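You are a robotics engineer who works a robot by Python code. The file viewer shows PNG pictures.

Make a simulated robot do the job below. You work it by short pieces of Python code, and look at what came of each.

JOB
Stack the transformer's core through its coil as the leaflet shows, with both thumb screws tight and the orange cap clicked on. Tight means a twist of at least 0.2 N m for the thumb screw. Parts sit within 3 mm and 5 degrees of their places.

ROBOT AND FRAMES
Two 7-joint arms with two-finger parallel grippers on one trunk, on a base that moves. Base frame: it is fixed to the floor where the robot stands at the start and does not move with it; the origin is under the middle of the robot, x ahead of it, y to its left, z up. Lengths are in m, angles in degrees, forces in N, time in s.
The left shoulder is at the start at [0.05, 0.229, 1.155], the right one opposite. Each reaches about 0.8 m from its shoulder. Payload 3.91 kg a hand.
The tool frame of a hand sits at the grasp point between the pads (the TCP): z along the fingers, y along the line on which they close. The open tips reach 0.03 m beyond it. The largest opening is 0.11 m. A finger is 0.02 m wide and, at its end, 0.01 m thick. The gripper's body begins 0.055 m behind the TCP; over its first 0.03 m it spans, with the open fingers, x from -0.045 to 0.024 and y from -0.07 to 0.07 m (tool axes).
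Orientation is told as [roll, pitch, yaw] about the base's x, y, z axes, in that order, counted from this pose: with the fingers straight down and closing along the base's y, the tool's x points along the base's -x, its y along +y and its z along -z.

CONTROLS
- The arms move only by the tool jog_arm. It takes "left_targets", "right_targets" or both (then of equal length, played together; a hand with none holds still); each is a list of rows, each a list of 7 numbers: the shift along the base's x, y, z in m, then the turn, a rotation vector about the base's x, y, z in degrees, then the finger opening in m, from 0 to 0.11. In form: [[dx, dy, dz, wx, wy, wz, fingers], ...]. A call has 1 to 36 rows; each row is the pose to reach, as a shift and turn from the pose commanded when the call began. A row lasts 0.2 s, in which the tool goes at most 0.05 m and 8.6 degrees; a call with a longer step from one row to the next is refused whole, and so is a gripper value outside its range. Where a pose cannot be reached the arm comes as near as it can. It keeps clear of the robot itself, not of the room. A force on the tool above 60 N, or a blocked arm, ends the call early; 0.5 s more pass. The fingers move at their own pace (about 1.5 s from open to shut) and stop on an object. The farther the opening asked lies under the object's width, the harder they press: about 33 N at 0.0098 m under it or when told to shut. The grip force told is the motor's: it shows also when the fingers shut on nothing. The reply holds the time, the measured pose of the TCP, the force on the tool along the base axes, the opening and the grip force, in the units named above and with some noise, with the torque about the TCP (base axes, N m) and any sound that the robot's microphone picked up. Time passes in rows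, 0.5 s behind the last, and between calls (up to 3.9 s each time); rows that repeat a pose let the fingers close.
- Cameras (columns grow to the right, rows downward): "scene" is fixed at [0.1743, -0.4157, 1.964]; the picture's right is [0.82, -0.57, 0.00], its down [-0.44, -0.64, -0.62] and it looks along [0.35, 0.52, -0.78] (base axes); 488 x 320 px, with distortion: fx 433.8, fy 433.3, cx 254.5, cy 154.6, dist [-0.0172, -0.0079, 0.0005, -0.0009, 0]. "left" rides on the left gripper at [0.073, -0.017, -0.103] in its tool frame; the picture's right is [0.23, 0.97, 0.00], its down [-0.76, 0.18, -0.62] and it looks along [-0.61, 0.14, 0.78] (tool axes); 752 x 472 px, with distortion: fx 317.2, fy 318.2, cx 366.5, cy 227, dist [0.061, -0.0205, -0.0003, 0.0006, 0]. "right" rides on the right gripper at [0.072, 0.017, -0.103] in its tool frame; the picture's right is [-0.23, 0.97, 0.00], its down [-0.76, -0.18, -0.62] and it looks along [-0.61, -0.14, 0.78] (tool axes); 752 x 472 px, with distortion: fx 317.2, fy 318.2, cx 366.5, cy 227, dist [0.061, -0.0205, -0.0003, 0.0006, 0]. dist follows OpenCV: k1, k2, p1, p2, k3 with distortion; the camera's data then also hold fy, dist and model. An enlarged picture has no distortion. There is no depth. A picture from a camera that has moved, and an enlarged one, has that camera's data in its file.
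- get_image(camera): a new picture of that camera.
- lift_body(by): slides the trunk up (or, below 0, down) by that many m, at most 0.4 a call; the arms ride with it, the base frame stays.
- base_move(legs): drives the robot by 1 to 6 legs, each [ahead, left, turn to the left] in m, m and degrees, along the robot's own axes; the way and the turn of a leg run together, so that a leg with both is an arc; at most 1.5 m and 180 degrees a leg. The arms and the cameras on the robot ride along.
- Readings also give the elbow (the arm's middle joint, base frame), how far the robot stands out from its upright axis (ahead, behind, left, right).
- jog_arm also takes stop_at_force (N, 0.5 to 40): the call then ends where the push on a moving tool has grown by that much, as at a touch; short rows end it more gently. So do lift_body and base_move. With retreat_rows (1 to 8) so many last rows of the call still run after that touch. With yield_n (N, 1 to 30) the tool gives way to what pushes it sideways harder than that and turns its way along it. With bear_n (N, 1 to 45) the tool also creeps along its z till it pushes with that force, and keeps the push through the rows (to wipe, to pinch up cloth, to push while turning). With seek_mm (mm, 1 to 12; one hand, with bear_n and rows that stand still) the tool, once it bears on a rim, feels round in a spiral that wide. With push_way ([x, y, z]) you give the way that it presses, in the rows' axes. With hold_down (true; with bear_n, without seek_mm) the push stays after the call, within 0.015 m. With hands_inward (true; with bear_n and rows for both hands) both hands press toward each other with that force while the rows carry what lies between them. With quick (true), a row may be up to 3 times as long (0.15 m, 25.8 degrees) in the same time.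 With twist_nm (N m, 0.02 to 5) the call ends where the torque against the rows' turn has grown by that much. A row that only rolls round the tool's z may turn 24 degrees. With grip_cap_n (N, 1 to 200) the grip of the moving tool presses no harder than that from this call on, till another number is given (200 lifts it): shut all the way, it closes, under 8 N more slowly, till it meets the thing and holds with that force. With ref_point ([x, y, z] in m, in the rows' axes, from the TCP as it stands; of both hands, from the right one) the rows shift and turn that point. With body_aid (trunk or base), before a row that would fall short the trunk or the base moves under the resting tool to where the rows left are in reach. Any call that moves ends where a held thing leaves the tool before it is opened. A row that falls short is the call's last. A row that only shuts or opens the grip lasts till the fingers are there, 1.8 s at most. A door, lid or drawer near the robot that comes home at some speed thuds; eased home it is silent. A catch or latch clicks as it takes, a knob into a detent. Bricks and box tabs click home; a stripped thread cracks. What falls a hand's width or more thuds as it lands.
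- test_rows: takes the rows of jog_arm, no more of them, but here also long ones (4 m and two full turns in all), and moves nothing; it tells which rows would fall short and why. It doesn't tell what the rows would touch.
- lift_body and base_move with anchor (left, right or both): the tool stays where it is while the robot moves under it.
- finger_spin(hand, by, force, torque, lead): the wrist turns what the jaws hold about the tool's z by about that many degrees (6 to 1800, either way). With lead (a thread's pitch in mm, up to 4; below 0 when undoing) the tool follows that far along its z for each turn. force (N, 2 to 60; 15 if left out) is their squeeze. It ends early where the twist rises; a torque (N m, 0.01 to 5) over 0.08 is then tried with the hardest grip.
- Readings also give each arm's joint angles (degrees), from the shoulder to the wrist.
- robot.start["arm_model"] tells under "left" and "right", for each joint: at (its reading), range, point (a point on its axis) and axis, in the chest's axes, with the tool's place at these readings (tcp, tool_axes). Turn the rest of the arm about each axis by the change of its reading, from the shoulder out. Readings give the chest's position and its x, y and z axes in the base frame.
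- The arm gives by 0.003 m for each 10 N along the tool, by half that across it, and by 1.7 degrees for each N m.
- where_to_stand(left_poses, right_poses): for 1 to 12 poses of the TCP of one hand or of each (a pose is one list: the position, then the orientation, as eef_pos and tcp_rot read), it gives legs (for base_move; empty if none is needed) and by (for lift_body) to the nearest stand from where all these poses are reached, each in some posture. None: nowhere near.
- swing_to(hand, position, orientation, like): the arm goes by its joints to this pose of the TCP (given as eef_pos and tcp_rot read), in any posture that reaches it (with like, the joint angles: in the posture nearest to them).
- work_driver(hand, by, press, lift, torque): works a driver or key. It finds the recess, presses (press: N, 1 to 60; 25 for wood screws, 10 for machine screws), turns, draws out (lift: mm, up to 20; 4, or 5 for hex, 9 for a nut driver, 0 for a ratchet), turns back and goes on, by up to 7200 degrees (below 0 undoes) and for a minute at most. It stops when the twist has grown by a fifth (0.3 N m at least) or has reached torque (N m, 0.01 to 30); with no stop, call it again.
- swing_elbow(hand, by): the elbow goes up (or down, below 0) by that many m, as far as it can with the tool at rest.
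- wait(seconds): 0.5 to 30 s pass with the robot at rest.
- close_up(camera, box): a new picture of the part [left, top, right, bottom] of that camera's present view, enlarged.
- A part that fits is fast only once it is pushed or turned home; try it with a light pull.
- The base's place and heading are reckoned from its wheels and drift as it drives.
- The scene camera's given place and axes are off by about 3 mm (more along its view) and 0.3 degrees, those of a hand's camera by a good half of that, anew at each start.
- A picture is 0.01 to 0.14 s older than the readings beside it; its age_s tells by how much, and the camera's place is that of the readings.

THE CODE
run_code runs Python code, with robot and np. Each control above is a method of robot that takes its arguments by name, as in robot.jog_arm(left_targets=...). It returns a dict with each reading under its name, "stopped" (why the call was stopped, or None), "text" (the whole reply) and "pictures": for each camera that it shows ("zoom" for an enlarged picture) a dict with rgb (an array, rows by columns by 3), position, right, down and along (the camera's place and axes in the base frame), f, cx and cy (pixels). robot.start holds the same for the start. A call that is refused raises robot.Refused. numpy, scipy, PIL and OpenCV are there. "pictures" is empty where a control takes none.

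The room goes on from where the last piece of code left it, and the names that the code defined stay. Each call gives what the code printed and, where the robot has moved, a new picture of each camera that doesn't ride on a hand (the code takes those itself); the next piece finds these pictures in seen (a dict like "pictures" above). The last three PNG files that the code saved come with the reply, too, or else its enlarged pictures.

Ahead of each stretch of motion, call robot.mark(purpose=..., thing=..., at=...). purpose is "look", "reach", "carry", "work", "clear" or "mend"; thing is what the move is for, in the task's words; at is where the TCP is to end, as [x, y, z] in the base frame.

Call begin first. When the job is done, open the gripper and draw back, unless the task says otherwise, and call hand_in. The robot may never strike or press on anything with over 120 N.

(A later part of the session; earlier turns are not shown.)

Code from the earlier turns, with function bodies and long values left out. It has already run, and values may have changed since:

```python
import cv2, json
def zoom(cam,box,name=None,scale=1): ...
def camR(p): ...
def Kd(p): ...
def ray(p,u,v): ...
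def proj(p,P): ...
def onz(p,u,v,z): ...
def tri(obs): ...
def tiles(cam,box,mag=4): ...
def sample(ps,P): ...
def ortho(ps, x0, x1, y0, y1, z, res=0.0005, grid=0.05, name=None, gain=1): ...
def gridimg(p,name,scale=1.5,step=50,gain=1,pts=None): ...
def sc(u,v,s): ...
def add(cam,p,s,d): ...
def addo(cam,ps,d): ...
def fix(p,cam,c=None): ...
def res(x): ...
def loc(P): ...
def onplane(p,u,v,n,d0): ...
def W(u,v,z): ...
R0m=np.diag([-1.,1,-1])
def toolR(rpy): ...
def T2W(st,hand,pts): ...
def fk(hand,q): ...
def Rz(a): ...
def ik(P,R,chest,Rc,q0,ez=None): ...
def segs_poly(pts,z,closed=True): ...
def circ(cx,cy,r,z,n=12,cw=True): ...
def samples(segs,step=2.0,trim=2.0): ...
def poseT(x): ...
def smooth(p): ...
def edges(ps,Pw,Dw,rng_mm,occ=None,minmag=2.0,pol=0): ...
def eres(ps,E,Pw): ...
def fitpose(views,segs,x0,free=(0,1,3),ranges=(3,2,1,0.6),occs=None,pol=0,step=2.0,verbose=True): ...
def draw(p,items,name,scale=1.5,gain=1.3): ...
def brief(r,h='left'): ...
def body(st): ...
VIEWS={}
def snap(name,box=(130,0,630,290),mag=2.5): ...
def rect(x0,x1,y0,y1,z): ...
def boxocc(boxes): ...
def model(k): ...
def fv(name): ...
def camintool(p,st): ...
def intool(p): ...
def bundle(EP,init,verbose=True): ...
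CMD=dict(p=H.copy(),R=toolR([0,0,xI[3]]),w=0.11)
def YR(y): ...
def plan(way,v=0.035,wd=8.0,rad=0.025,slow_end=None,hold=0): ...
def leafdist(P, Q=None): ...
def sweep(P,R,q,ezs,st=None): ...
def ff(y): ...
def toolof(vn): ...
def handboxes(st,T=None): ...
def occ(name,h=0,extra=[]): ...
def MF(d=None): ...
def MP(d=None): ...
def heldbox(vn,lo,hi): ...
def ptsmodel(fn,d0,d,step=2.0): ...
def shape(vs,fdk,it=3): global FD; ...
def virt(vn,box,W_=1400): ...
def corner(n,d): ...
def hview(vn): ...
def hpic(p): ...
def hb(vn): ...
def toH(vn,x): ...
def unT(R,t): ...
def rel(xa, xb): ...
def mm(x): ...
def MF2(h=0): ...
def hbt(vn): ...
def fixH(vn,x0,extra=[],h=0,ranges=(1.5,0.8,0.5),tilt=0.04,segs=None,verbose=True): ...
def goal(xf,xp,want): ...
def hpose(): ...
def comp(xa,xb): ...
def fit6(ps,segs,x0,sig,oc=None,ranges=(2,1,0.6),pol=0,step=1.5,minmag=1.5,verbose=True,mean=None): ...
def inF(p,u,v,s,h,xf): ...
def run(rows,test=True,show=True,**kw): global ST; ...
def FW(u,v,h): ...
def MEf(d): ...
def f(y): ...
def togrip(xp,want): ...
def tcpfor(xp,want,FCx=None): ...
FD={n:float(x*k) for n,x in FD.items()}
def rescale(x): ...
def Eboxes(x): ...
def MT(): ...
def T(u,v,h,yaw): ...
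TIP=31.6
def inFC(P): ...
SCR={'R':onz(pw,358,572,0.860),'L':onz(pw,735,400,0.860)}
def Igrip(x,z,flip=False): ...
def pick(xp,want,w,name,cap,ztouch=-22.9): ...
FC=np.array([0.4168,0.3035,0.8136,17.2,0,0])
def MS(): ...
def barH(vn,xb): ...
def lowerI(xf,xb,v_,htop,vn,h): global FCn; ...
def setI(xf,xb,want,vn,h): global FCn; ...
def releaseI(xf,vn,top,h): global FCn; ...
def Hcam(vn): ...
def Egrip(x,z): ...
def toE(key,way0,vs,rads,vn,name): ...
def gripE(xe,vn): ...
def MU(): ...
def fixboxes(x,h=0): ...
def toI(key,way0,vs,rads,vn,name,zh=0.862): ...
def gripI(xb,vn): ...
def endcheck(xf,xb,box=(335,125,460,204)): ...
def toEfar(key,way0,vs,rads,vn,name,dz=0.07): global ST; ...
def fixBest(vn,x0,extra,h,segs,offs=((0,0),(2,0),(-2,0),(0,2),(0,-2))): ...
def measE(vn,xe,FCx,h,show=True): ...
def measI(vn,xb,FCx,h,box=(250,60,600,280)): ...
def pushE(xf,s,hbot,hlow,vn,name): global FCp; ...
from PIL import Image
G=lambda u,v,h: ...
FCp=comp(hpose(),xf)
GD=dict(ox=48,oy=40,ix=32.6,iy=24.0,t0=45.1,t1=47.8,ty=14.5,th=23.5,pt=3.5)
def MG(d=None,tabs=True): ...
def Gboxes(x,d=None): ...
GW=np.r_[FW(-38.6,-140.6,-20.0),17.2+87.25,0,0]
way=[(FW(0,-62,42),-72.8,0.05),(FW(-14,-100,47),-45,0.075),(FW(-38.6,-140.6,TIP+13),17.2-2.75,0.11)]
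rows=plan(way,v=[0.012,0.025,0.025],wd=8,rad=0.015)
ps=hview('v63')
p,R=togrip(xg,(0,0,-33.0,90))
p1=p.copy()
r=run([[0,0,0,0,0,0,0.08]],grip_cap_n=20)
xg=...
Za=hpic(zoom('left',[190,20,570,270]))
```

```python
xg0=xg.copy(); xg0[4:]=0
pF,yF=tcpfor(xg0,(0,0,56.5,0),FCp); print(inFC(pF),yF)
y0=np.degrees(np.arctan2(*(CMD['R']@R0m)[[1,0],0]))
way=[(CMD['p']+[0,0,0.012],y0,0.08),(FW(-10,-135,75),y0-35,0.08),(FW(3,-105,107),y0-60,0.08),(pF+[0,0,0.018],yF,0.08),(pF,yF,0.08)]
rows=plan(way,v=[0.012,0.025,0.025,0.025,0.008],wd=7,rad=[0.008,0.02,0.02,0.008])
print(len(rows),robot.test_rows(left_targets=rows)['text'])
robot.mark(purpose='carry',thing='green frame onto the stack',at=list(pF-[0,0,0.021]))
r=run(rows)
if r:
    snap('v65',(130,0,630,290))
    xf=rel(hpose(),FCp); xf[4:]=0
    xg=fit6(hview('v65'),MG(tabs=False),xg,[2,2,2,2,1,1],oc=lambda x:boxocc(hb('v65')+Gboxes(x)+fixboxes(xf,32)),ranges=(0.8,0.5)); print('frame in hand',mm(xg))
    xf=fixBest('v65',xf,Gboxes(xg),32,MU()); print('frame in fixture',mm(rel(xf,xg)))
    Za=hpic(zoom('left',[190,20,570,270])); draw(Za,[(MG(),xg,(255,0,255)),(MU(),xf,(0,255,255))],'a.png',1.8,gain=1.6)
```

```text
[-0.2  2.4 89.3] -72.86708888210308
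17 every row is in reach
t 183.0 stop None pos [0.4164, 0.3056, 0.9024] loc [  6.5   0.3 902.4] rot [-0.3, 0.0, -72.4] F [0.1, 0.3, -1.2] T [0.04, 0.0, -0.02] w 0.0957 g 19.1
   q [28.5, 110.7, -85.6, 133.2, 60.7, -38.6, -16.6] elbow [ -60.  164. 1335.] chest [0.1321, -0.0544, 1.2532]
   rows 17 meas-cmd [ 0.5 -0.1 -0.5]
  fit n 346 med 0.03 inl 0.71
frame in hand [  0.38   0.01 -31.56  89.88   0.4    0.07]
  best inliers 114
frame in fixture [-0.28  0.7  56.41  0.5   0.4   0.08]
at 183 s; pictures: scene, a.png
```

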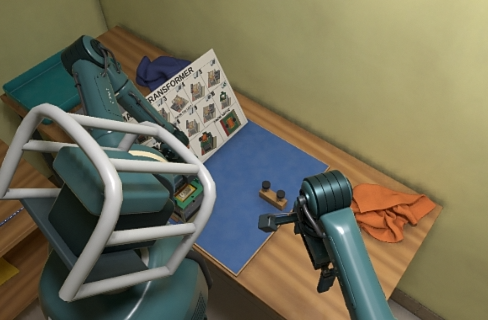

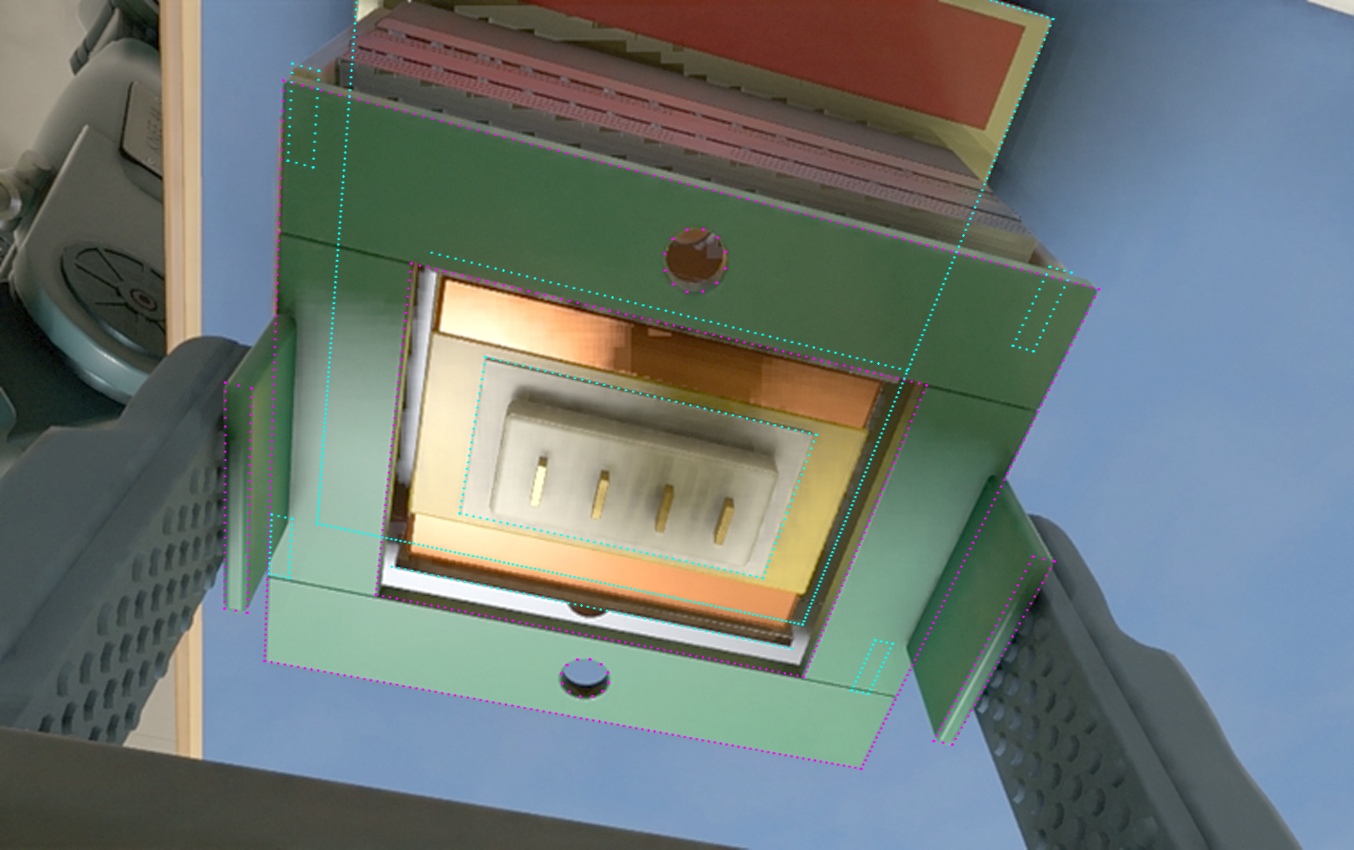

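```python
print(mm(xf), mm(rel(hpose(),FCp)))
d=FD; Mw=rect(-d['wu'],d['wu'],-d['wv'],d['wv'],d['wh'])
oc=lambda x:boxocc(hb('v65')+fixboxes(x,32)+Gboxes(xg))
xw=fit6(hview('v65'),Mw,xf,[3,3,0.01,2,0.01,0.01],oc=oc,ranges=(1.2,0.6,0.4)); print('white only',mm(rel(xw,xg)))
Za=hpic(zoom('left',[290,90,470,225])); draw(Za,[(MG(),xg,(255,0,255)),(MU(),xf,(0,255,255)),(Mw,xw,(255,0,0))],'a.png',1.9,gain=1.0)
```

```text
[  1.09   0.29 -87.96  89.38   0.    -0.01] [  0.7    0.15 -88.64  89.87  -0.     0.  ]
  fit n 58 med 0.06 inl 0.93
white only [-0.04  0.95 56.41 -0.05  0.4   0.08]
at 183 s; pictures: a.png
```

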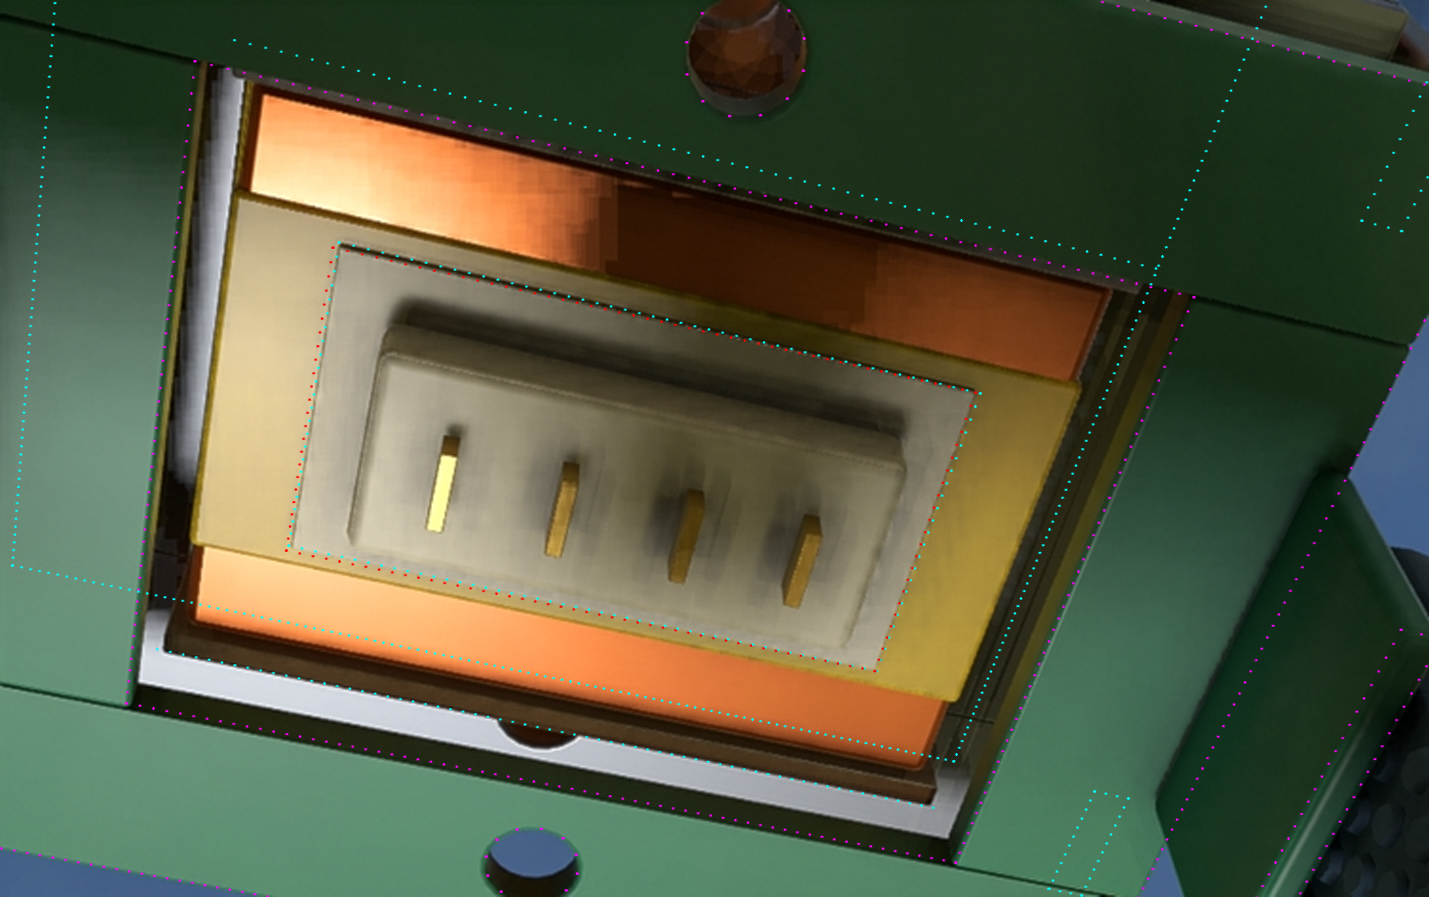

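```python
GD.update(ix=32.85,iy=24.45)
xf=(xf+xw)/2
FCp=comp(hpose(),xf)
xg0=xg.copy(); xg0[4:]=0
p1,R1=goal(xf,xg0,(0,-0.2,54,0)); p2,R2=goal(xf,xg0,(0,-0.2,42,0))
r=run(plan([(p1,R1,0.08),(p2,R2,0.08)],v=[0.002,0.004],rad=0.0005),stop_at_force=4)
snap('v66',(130,0,630,290))
xf=rel(hpose(),FCp); xf[4:]=0
xg=fit6(hview('v66'),MG(tabs=False),xg,[2,2,2,2,1,1],oc=lambda x:boxocc(hb('v66')+Gboxes(x)+fixboxes(xf,32)),ranges=(0.8,0.5)); print('frame in hand',mm(xg))
xf=fixBest('v66',xf,Gboxes(xg),32,MU()); print('frame in fixture',mm(rel(xf,xg)))
Za=hpic(zoom('left',[190,20,570,270])); draw(Za,[(MG(),xg,(255,0,255)),(MU(),xf,(0,255,255))],'a.png',1.8,gain=1.6)
```

```text
t 184.4 stop stopped in row 5 (left hand): the force on the tool changed by as much as was asked; the commanded pose now lies on the row's line, as far along as the tool got pos [0.4165, 0.3045, 0.8974] loc [  6.3  -0.8 897.4] rot [-0.2, 0.0, -72.4] F [0.3, -0.6, -1.7] T [-0.01, 0.0, 0.0] w 0.0957 g 18.5
   q [28.3, 109.8, -85.8, 132.6, 59.7, -38.5, -15.8] elbow [ -59.  164. 1330.] chest [0.132, -0.0545, 1.2531]
   rows 6 meas-cmd [ 0.1 -0.3 -0.1]
  fit n 344 med 0.05 inl 0.74
frame in hand [  0.49   0.12 -31.73  89.88   0.19   0.1 ]
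  best inliers 138
frame in fixture [-1.1   0.43 51.34  0.17  0.2   0.1 ]
at 184 s; pictures: scene, a.png
```

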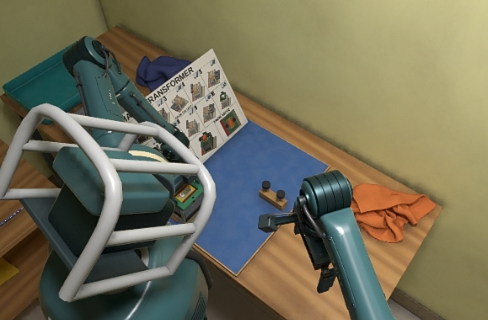

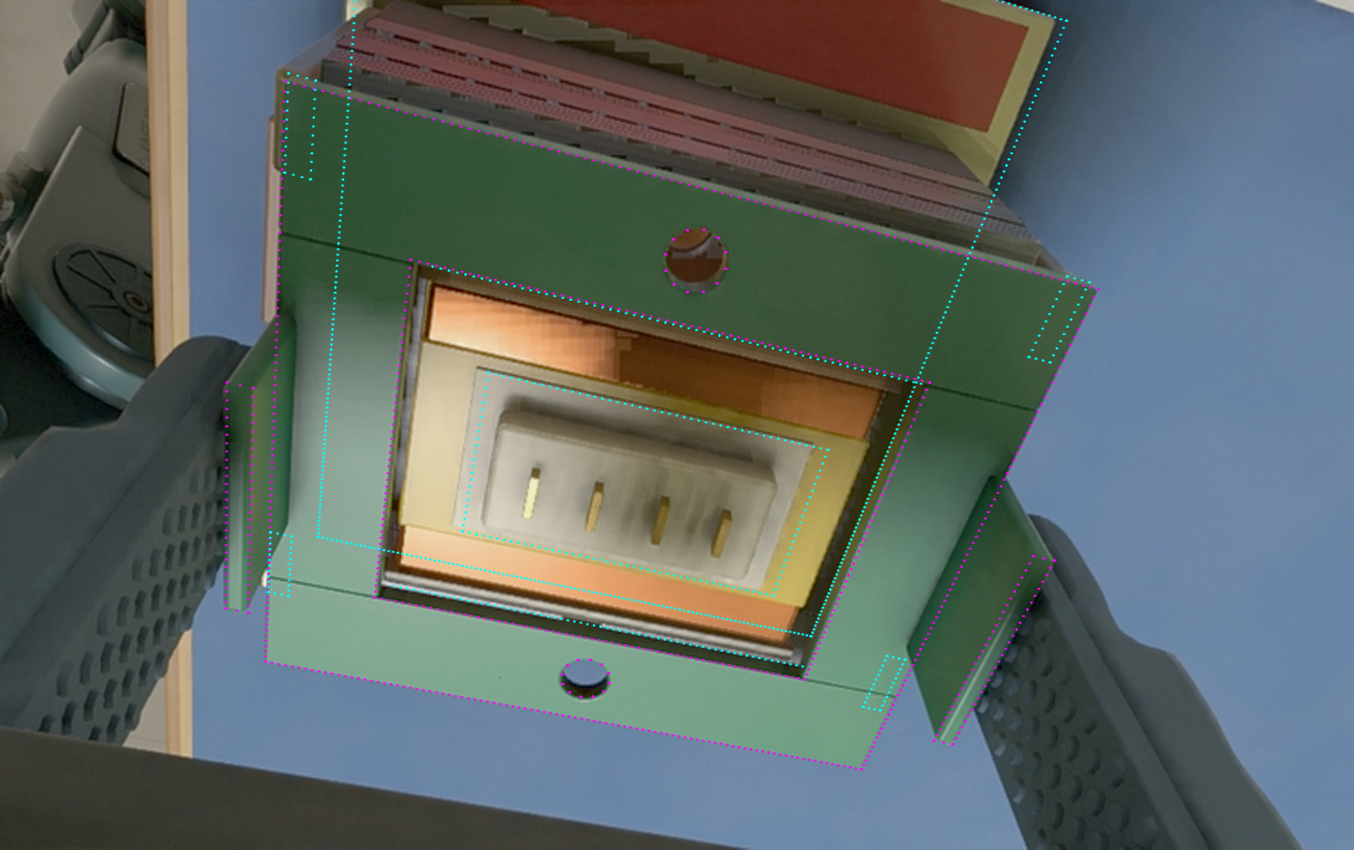

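```python
x0=rel(hpose(),FCp); x0[4:]=0; print('pred',mm(rel(x0,xg)))
oc=lambda x:boxocc(hb('v66')+fixboxes(x,32)+Gboxes(xg))
for dz in (0,):
    xw=fit6(hview('v66'),Mw,x0,[3,3,0.01,2,0.01,0.01],oc=oc,ranges=(1.2,0.6,0.4)); print('white only',mm(rel(xw,xg)))
Mfl=rect(-d['fu'],d['fu'],-d['fv'],d['fv'],d['fh'])
Mb=rect(-GD['ix'],GD['ix'],-GD['iy'],GD['iy'],-3)
Za=hpic(zoom('left',[290,90,470,225])); draw(Za,[(MG(),xg,(255,0,255)),(Mb,xg,(255,255,0)),(Mw+Mfl,xw,(0,255,255))],'a.png',1.9,gain=1.6)
gridimg(Za,'b.png',1.9,gain=2.0)
```

```text
pred [ 0.1  -0.31 50.77 -0.    0.19  0.1 ]
  fit n 58 med 0.04 inl 0.66
white only [ 0.6   0.01 50.77 -0.1   0.19  0.1 ]
at 184 s; pictures: a.png, b.png
```

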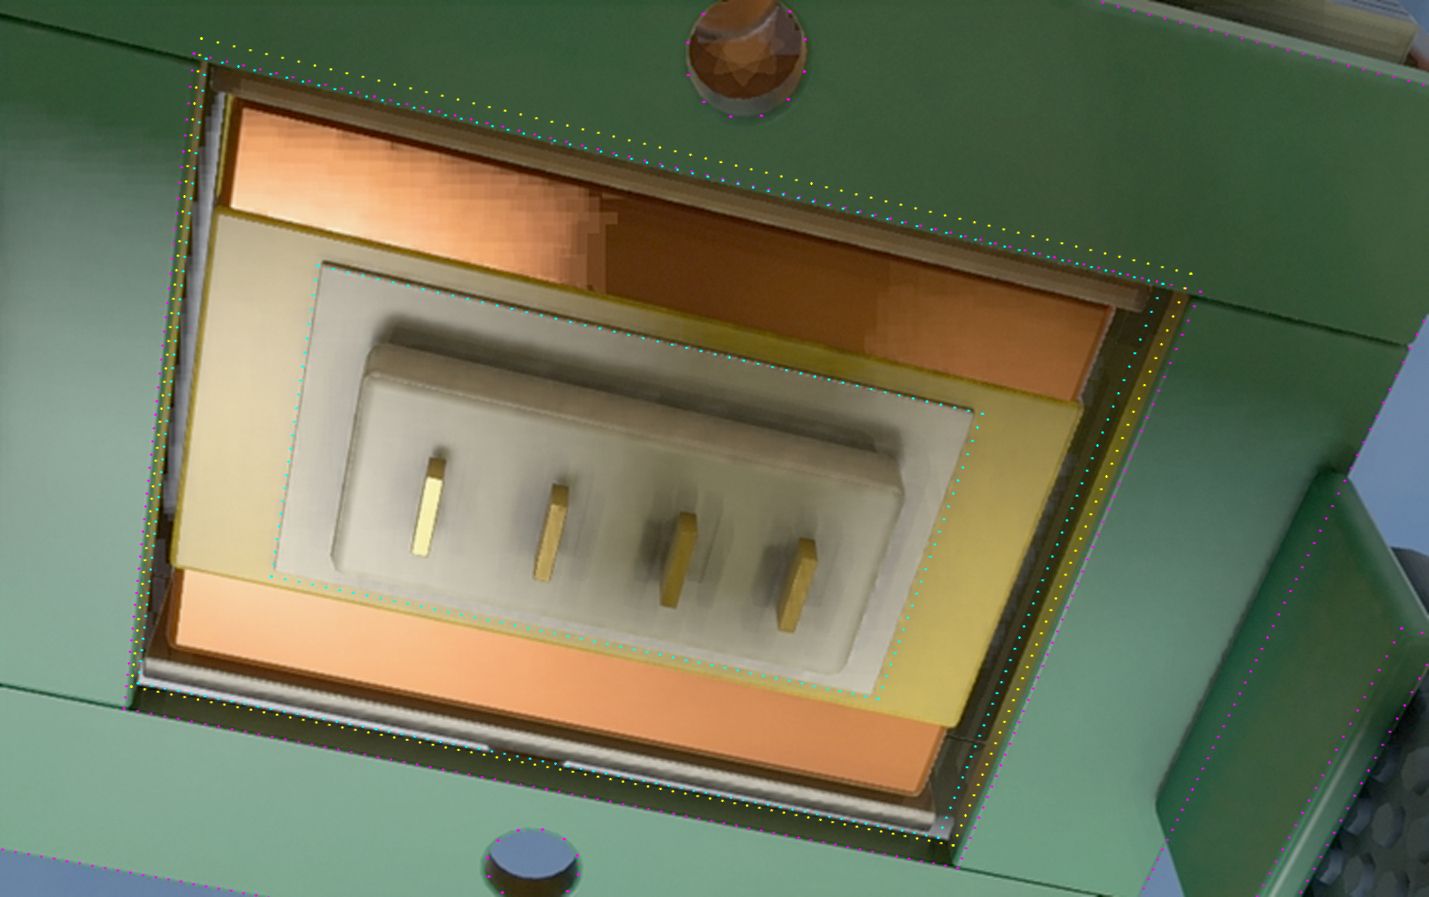

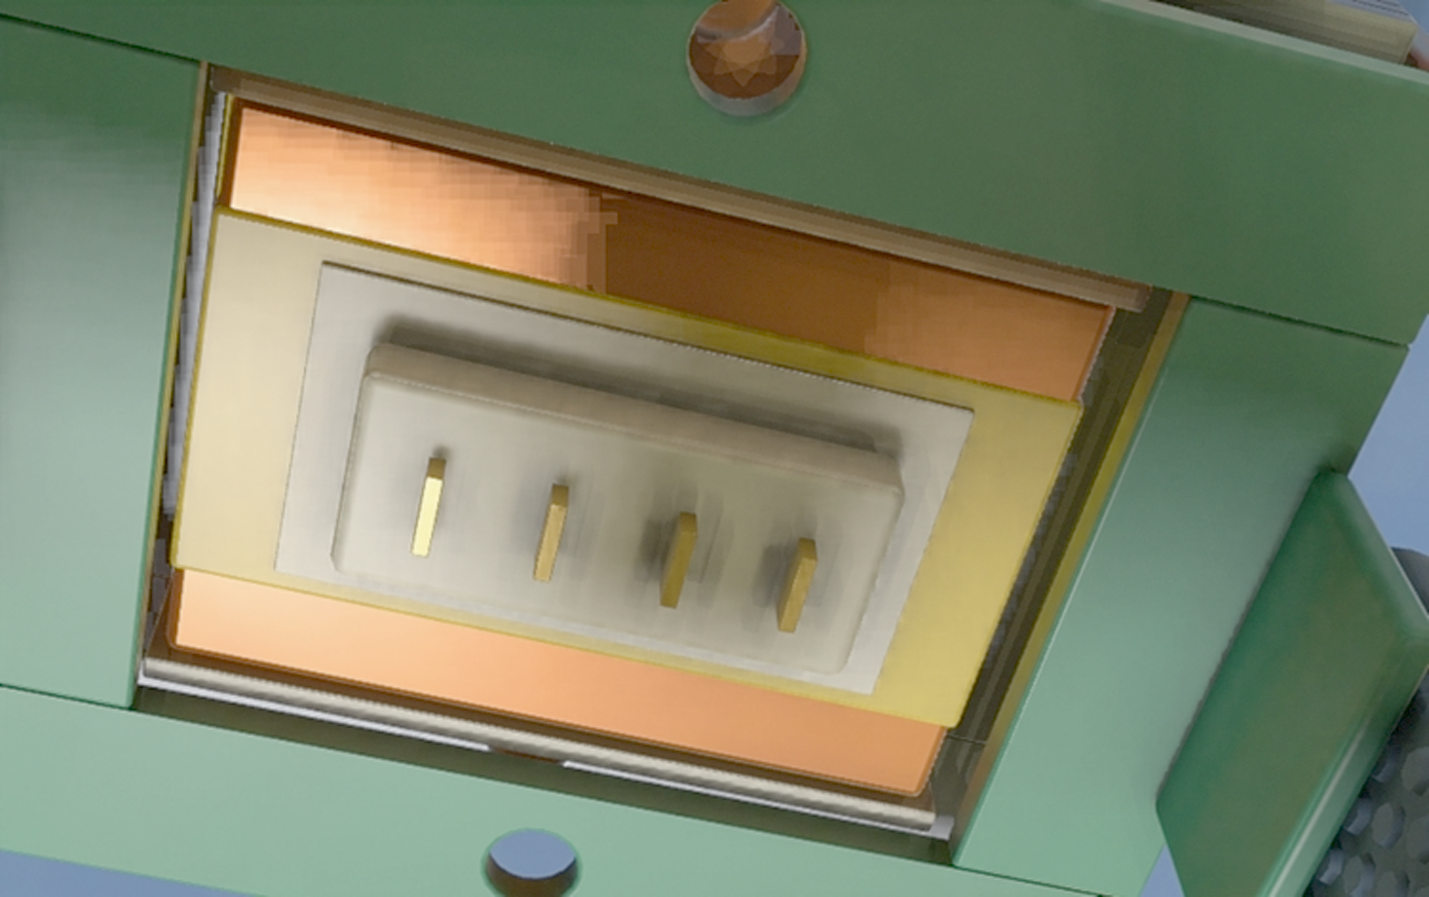

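```python
Rf=poseT(FC[:4])[0]
Ld=lambda u,v,h: Rf@np.array([u,v,h])/1000
FCp=comp(hpose(),xw)
pa=CMD['p'].copy(); Ra=CMD['R']
r=run(plan([(pa+Ld(-1.0,0,0.3),Ra,0.08),(pa+Ld(-1.0,0,-2),Ra,0.08),(pa+Ld(-1.0,0,-10),Ra,0.08)],v=[0.001,0.0015,0.003],rad=0),stop_at_force=4)
snap('v67',(130,0,630,290))
x0=rel(hpose(),FCp); x0[4:]=0
xg=fit6(hview('v67'),MG(tabs=False),xg,[2,2,2,2,1,1],oc=lambda x:boxocc(hb('v67')+Gboxes(x)+fixboxes(x0,32)),ranges=(0.8,0.5)); print('frame in hand',mm(xg))
oc=lambda x:boxocc(hb('v67')+fixboxes(x,32)+Gboxes(xg))
xw=fit6(hview('v67'),Mw,x0,[3,3,1,2,0.01,0.01],oc=oc,ranges=(1.2,0.6,0.4)); print('white only',mm(rel(xw,xg)))
xf=fit6(hview('v67'),MU(),xw,[1,1,1,1,0.01,0.01],oc=oc,ranges=(0.6,0.4)); print('all',mm(rel(xf,xg)))
Za=hpic(zoom('left',[210,30,550,255])); draw(Za,[(MG(),xg,(255,0,255)),(MU(),xf,(0,255,255))],'a.png',1.9,gain=1.6)
```

```text
t 186.1 stop None pos [0.4168, 0.304, 0.8864] loc [  6.4  -1.3 886.4] rot [-0.3, 0.0, -72.4] F [0.3, -0.3, -2.2] T [0.01, -0.03, -0.02] w 0.0957 g 19.4
   q [28.1, 107.9, -86.8, 131.5, 57.4, -38.1, -13.9] elbow [ -50.  165. 1323.] chest [0.1321, -0.0544, 1.2532]
   rows 7 meas-cmd [ 1.4 -0.5 -1.1]
  fit n 277 med 0.04 inl 0.78
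frame in hand [  0.47   0.12 -31.69  89.87   0.23   0.12]
  fit n 58 med 0.06 inl 0.81
white only [-0.44  0.06 41.62 -0.04  0.23  0.12]
  fit n 218 med 0.04 inl 0.87
all [-0.83 -0.04 41.45  0.27  0.23  0.12]
at 186 s; pictures: scene, a.png
```

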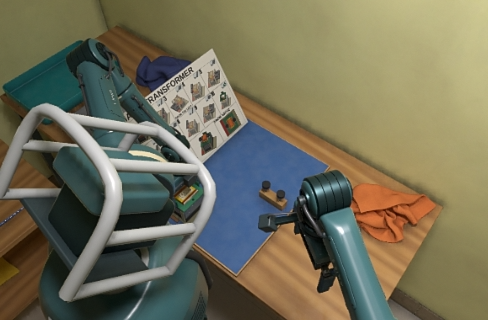

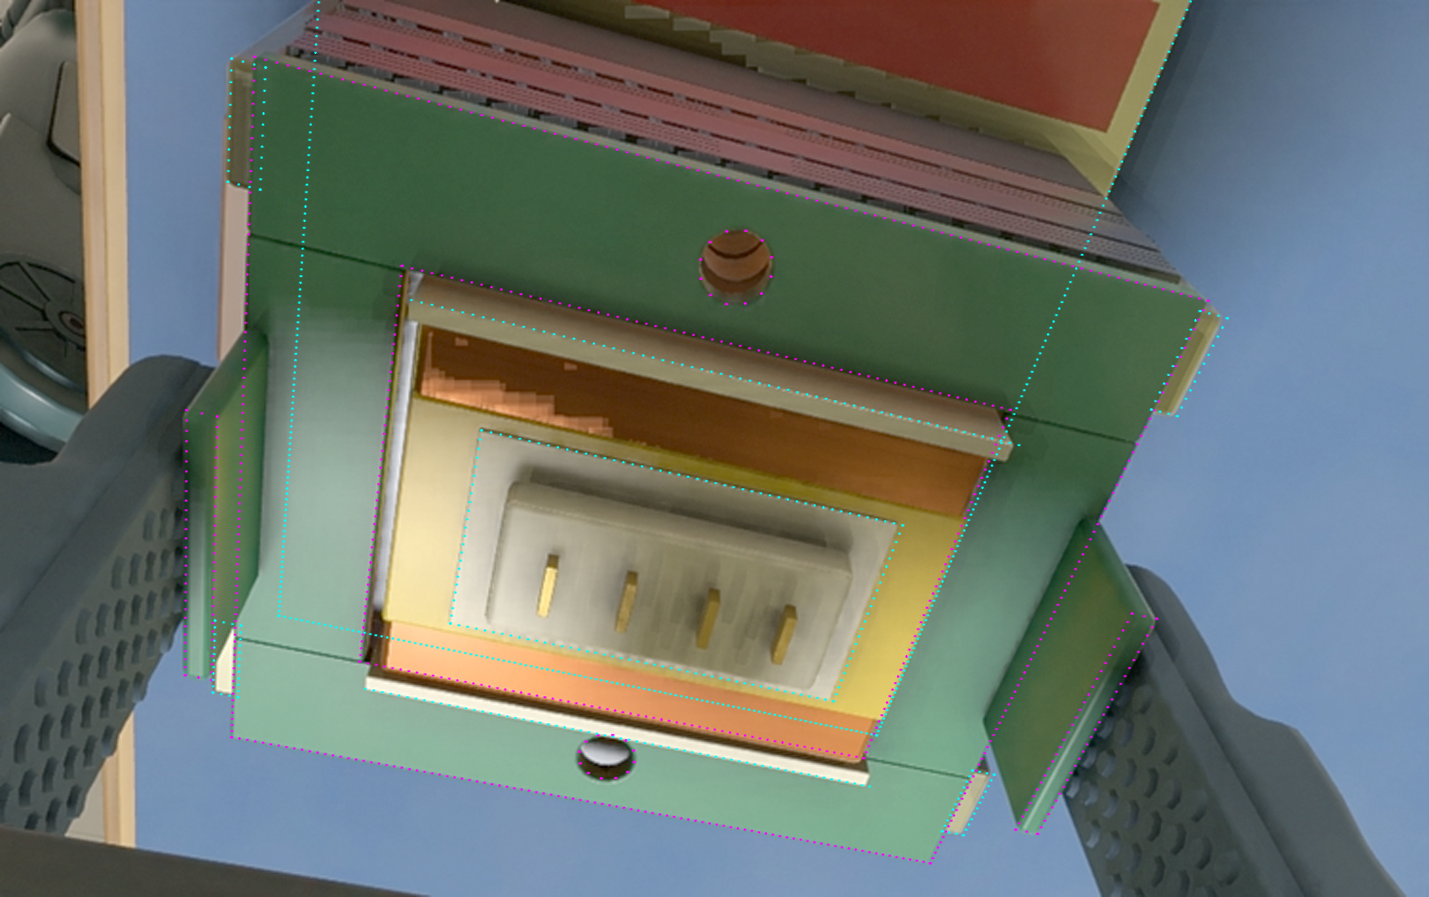

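```python
xf=(xf+xw)/2; FCp=comp(hpose(),xf)
pa=CMD['p'].copy(); Ra=CMD['R']
r=run(plan([(pa+Ld(0.6,0,-1),Ra,0.08),(pa+Ld(0.6,0,-7.5),Ra,0.08)],v=[0.001,0.0015],rad=0),stop_at_force=4)
snap('v68',(130,0,630,290))
x0=rel(hpose(),FCp); x0[4:]=0
xg=fit6(hview('v68'),MG(tabs=False),xg,[2,2,2,2,1,1],oc=lambda x:boxocc(hb('v68')+Gboxes(x)+fixboxes(x0,32)),ranges=(0.8,0.5)); print('frame in hand',mm(xg))
oc=lambda x:boxocc(hb('v68')+fixboxes(x,32)+Gboxes(xg))
xw=fit6(hview('v68'),Mw,x0,[3,3,1,2,0.01,0.01],oc=oc,ranges=(1.2,0.6,0.4)); print('white only',mm(rel(xw,xg)))
xf=fit6(hview('v68'),MU(),xw,[1,1,1,1,0.01,0.01],oc=oc,ranges=(0.6,0.4)); print('all',mm(rel(xf,xg)))
Za=hpic(zoom('left',[210,30,550,255])); draw(Za,[(MG(),xg,(255,0,255)),(MU(),xf,(0,255,255))],'a.png',1.9,gain=1.6)
Zb=hpic(zoom('left',[345,60,425,125])); gridimg(Zb,'b.png',1.5,gain=2.2)
```

```text
t 188.3 stop stopped in row 7 (left hand): the force on the tool changed by as much as was asked; the commanded pose now lies on the row's line, as far along as the tool got pos [0.4163, 0.3035, 0.8826] loc [  5.8  -1.7 882.6] rot [-0.1, -0.2, -72.4] F [-0.4, -0.2, -1.4] T [-0.04, -0.05, 0.04] w 0.0957 g 19.0
   q [27.8, 107.0, -87.3, 130.6, 56.4, -37.5, -13.4] elbow [ -48.  163. 1316.] chest [0.132, -0.0545, 1.2532]
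   rows 7 meas-cmd [ 0.3 -1.1  0. ]
  fit n 271 med 0.03 inl 0.79
frame in hand [  0.45   0.13 -31.63  89.88   0.28   0.07]
  fit n 58 med 0.03 inl 1.00
white only [ 0.31  0.87 37.22 -0.05  0.28  0.07]
  fit n 238 med 0.05 inl 0.83
all [ 0.29  0.27 36.03  0.04  0.28  0.07]
at 188 s; pictures: scene, a.png, b.png
```

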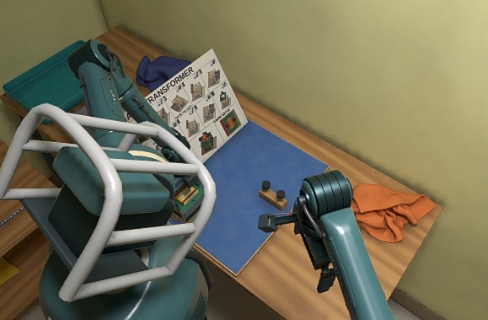

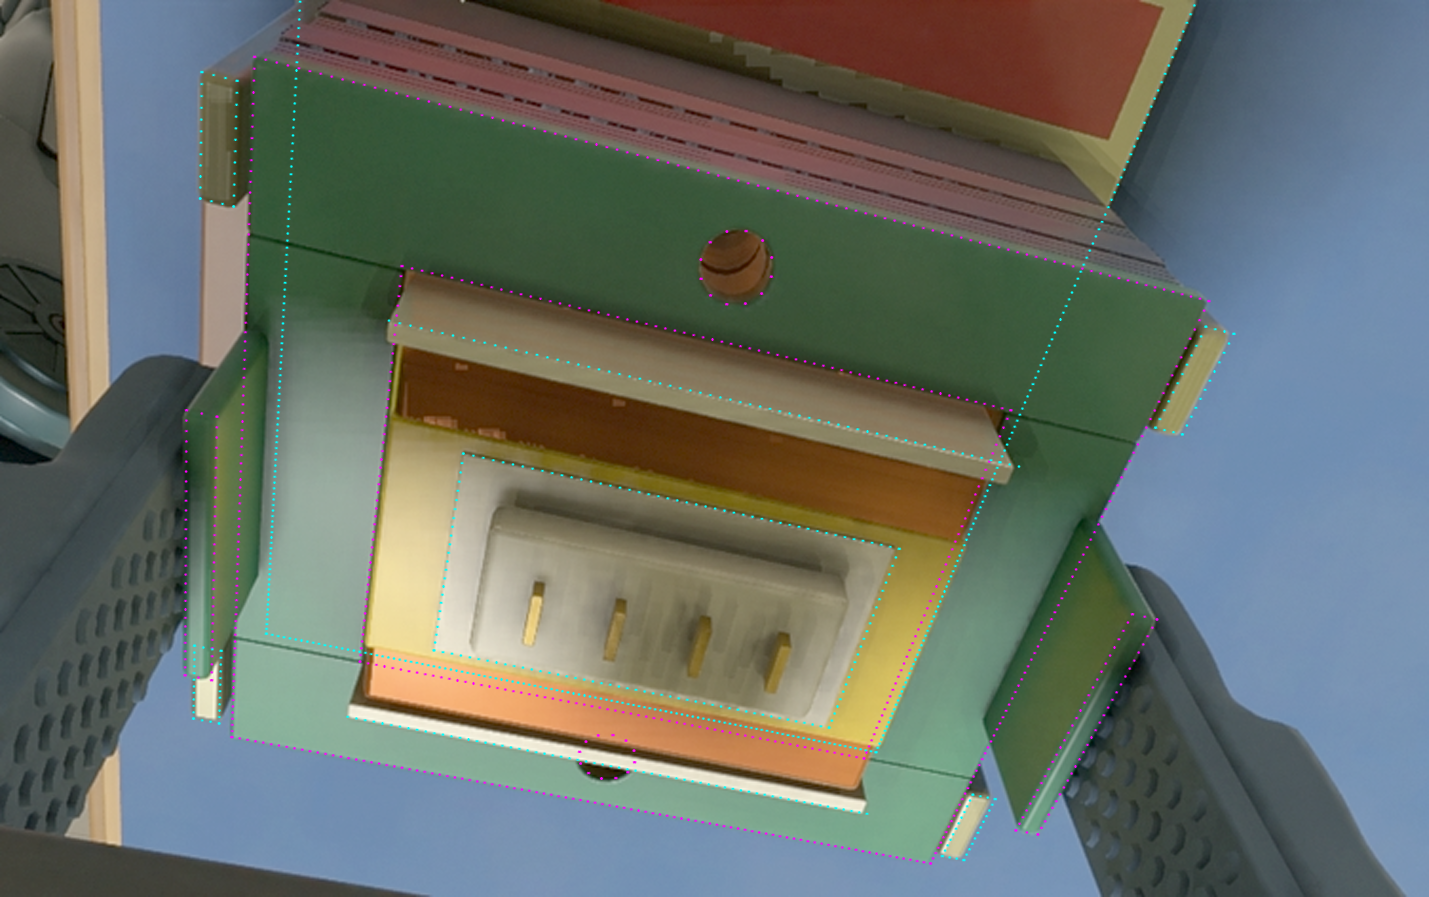

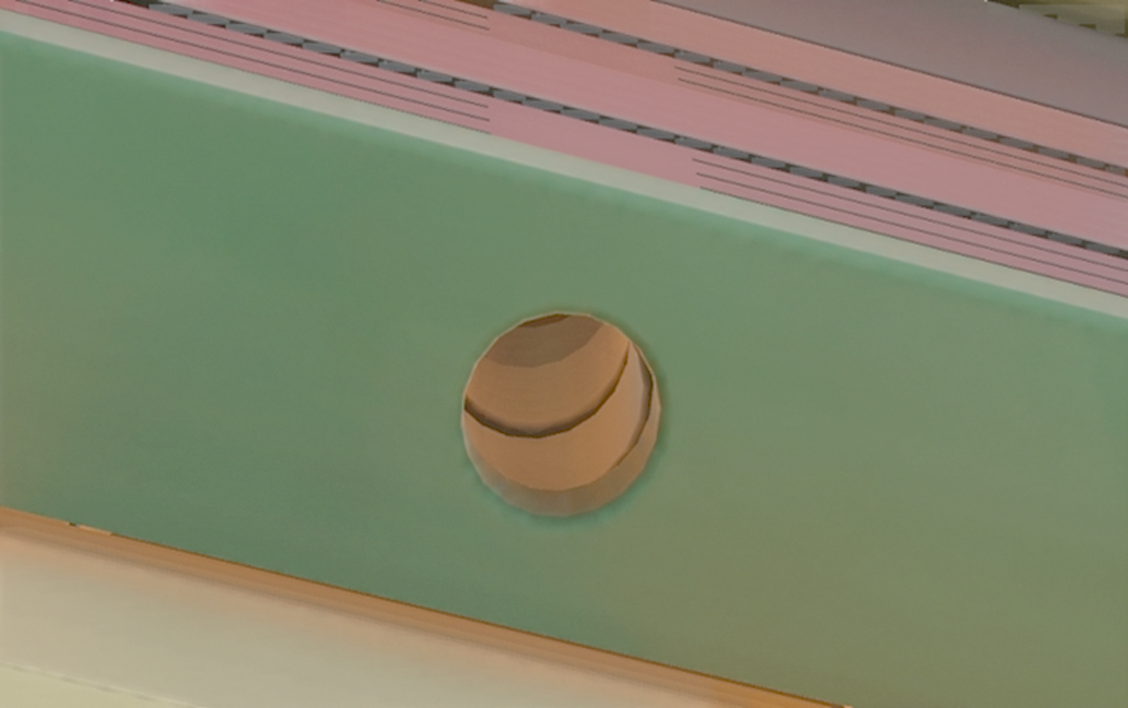

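```python
XF={'v68':xf.copy()}; FCp=comp(hpose(),xf); print(mm(FCp))
x62=unT(*(lambda R,t:(R.T,-R.T@t))(*poseT(np.array([0.00095,-0.04978,0.0406,-90.01,0,0])))); XF['v62']=x62
def fpic(p,x):
    """a hand-frame picture put into the fixture's frame"""
    R,t=poseT(x); q=dict(p); q['position']=R.T@(np.array(p['position'])-t)
    for k in ('right','down','along'): q[k]=R.T@np.array(p[k])
    return q
def hvirt(vn,box,W_=1400):
    ts=hview(vn); p=VIEWS[vn]['full']; k=W_/(box[2]-box[0]); H_=int((box[3]-box[1])*k)
    q={a:ts[0][a] for a in ('position','right','down','along')}; q.update(f=p['f']*k,cx=(p['cx']-box[0])*k,cy=(p['cy']-box[1])*k)
    uu,vv=np.meshgrid(np.arange(W_),np.arange(H_)); d=np.stack([(uu-q['cx'])/q['f'],(vv-q['cy'])/q['f'],np.ones(uu.shape)],-1)@camR(q).T
    q['rgb']=sample(ts,d*0.2+q['position']); return q
Pa=fpic(hvirt('v68',(305,130,435,220)),XF['v68']); Pb=fpic(hvirt('v62',(305,0,520,140)),XF['v62'])
gridimg(Pa,'a.png',1,gain=1.2); gridimg(Pb,'b.png',1,gain=1.4)
```

```text
[416.02 303.91 814.94  16.75   0.    -0.  ]
at 188 s; pictures: a.png, b.png
```

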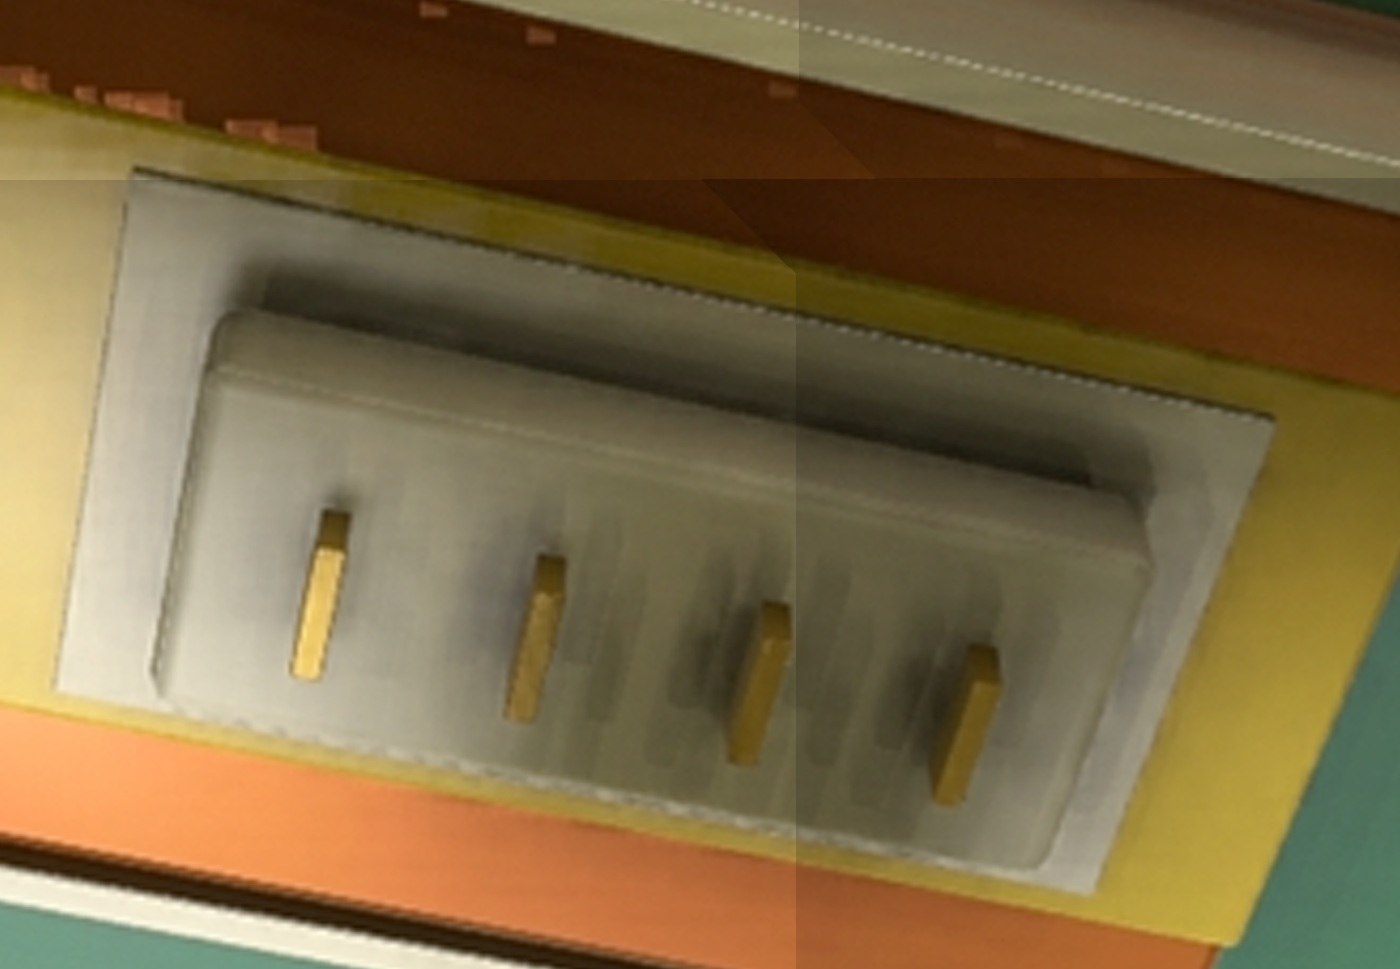

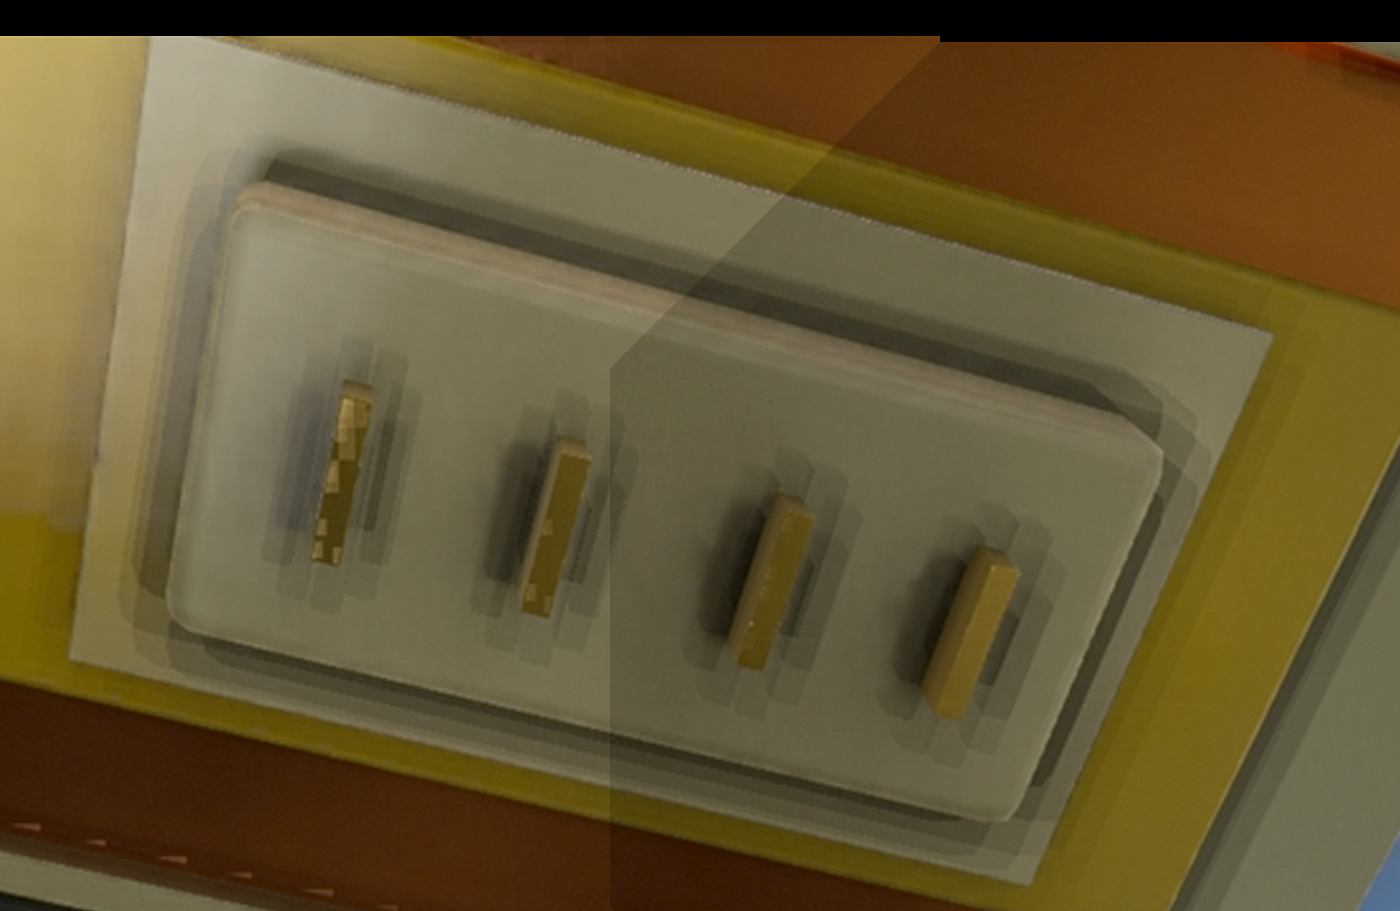

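```python
prs={'pin1 far top':((333,547),(358,398)),'pin1 near top':((305,680),(327,564)),'pin1 far base':((336,511),(358,381)),
'pin2 near':((519,722),(535,616)),'pin3 near':((741,765),(750,669)),'pin4 near':((949,805),(947,718)),'pin4 far top':((987,681),(1004,566)),'pin4 far base':((983,647),(990,548)),
'blk far-left top':((206,372),(233,205)),'blk far-right top':((1153,563),(1166,455)),'blk near-right top':((1040,874),(1014,828)),'blk near-left top':((150,700),(163,627)),
'blk far-left bot':((222,305),(245,178)),'white fl':((134,170),(152,15)),'white fr':((1275,420),(1273,336)),'white nr':((1094,894),(1032,885)),'white nl':((55,689),(70,659))}
for k,(a,b) in prs.items():
    P,e=tri([(Pa,*a),(Pb,*b)]); print(k,np.round(P*1000,1),np.round(e*1000,2))
print(np.round(Pa['position']*1000,1),np.round(Pb['position']*1000,1))
print(SCR)
```

```text
pin1 far top [-13.1   2.9  57.4] [0.09 0.09]
pin1 near top [-13.1  -3.   57.6] [0.15 0.15]
pin1 far base [-13.1   3.   54.9] [0.1 0.1]
pin2 near [-4.6 -3.1 57.6] [0.13 0.13]
pin3 near [ 4.4 -3.1 57.6] [0.15 0.15]
pin4 near [13.  -3.1 57.4] [0.14 0.14]
pin4 far top [12.8  3.  57.6] [0.17 0.17]
pin4 far base [12.8  3.  55.2] [0.16 0.16]
blk far-left top [-18.9   7.6  54.7] [0.11 0.11]
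blk far-right top [18.4  7.7 54.3] [0.2 0.2]
blk near-right top [18.7 -7.7 54.3] [0.27 0.27]
blk near-left top [-19.   -8.2  53.4] [0.03 0.03]
blk far-left bot [-18.8   7.9  49.8] [0.13 0.13]
white fl [-23.1  12.1  48.7] [0. 0.]
white fr [22.8 12.  48.6] [0.23 0.23]
white nr [ 22.8 -11.8  48.8] [0.18 0.18]
white nl [-23.1 -12.1  48. ] [0.06 0.06]
[-16.2  69.9 170.4] [-15.2  19.4 143.4]
{'R': array([0.6559, 0.1356, 0.86  ]), 'L': array([0.6394, 0.1895, 0.86  ])}
at 188 s; pictures: none, as the robot has not moved
```

```python
S=zoom('scene',[250,172,298,214],'a.png',1.5)
cands=[]
for vn,v in VIEWS.items():
    if not isinstance(v,dict) or 'full' not in v: continue
    p=v['full']; P=np.array([SCR['L']-[0,0,0.02],SCR['R']-[0,0,0.02]])
    dd=(P-p['position'])@np.array(p['along'])
    if (dd>0).all():
        q=proj(p,P)
        if ((q[:,0]>0)&(q[:,0]<752)&(q[:,1]>0)&(q[:,1]<300)).any(): cands.append(vn); print(vn,np.round(q).tolist(),np.round(dd,2))
```

```text
v1 [[344.0, 57.0], [307.0, 74.0]] [0.44 0.45]
v2 [[161.0, 229.0], [61.0, 203.0]] [0.22 0.21]
v13 [[314.0, 273.0], [233.0, 271.0]] [0.23 0.23]
v21 [[415.0, 283.0], [444.0, 214.0]] [0.21 0.17]
v22 [[429.0, 361.0], [470.0, 288.0]] [0.16 0.13]
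v28 [[195.0, 274.0], [174.0, 335.0]] [0.15 0.18]
v55 [[157.0, 133.0], [-195.0, 147.0]] [0.06 0.09]
at 188 s; pictures: a.png
```

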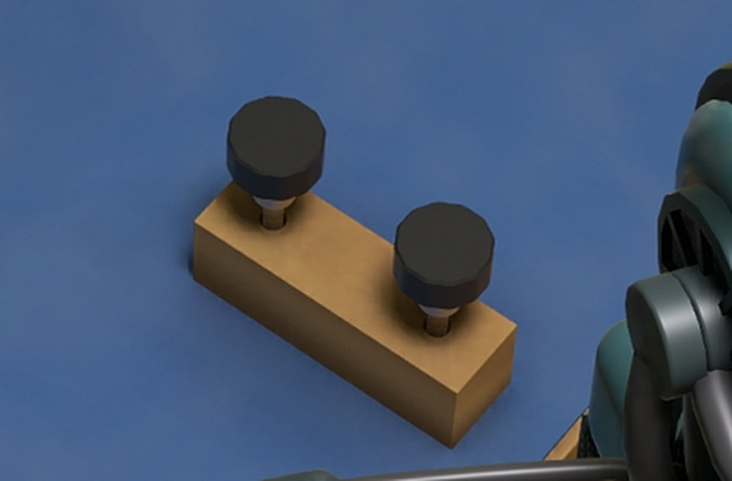

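```python
ims=[]
for vn in ['v1','v2','v21','v55']:
    im=VIEWS[vn]['full']['rgb'].copy(); im=(255*(im/255.)**(1/1.5)).astype(np.uint8); cv2.putText(im,vn,(10,460),0,1,(255,255,0),2); ims.append(im)
Image.fromarray(np.vstack([np.hstack(ims[i:i+2]) for i in (0,2)])).save('a.png')
r_=robot.get_image(camera='right')['pictures']['right']; Image.fromarray(r_['rgb']).save('b.png'); print(proj(r_,[SCR['L'],SCR['R']]))
```

```text
[[709.3168  -5.2822]
 [658.3489  35.2263]]
at 188 s; pictures: a.png, b.png
```

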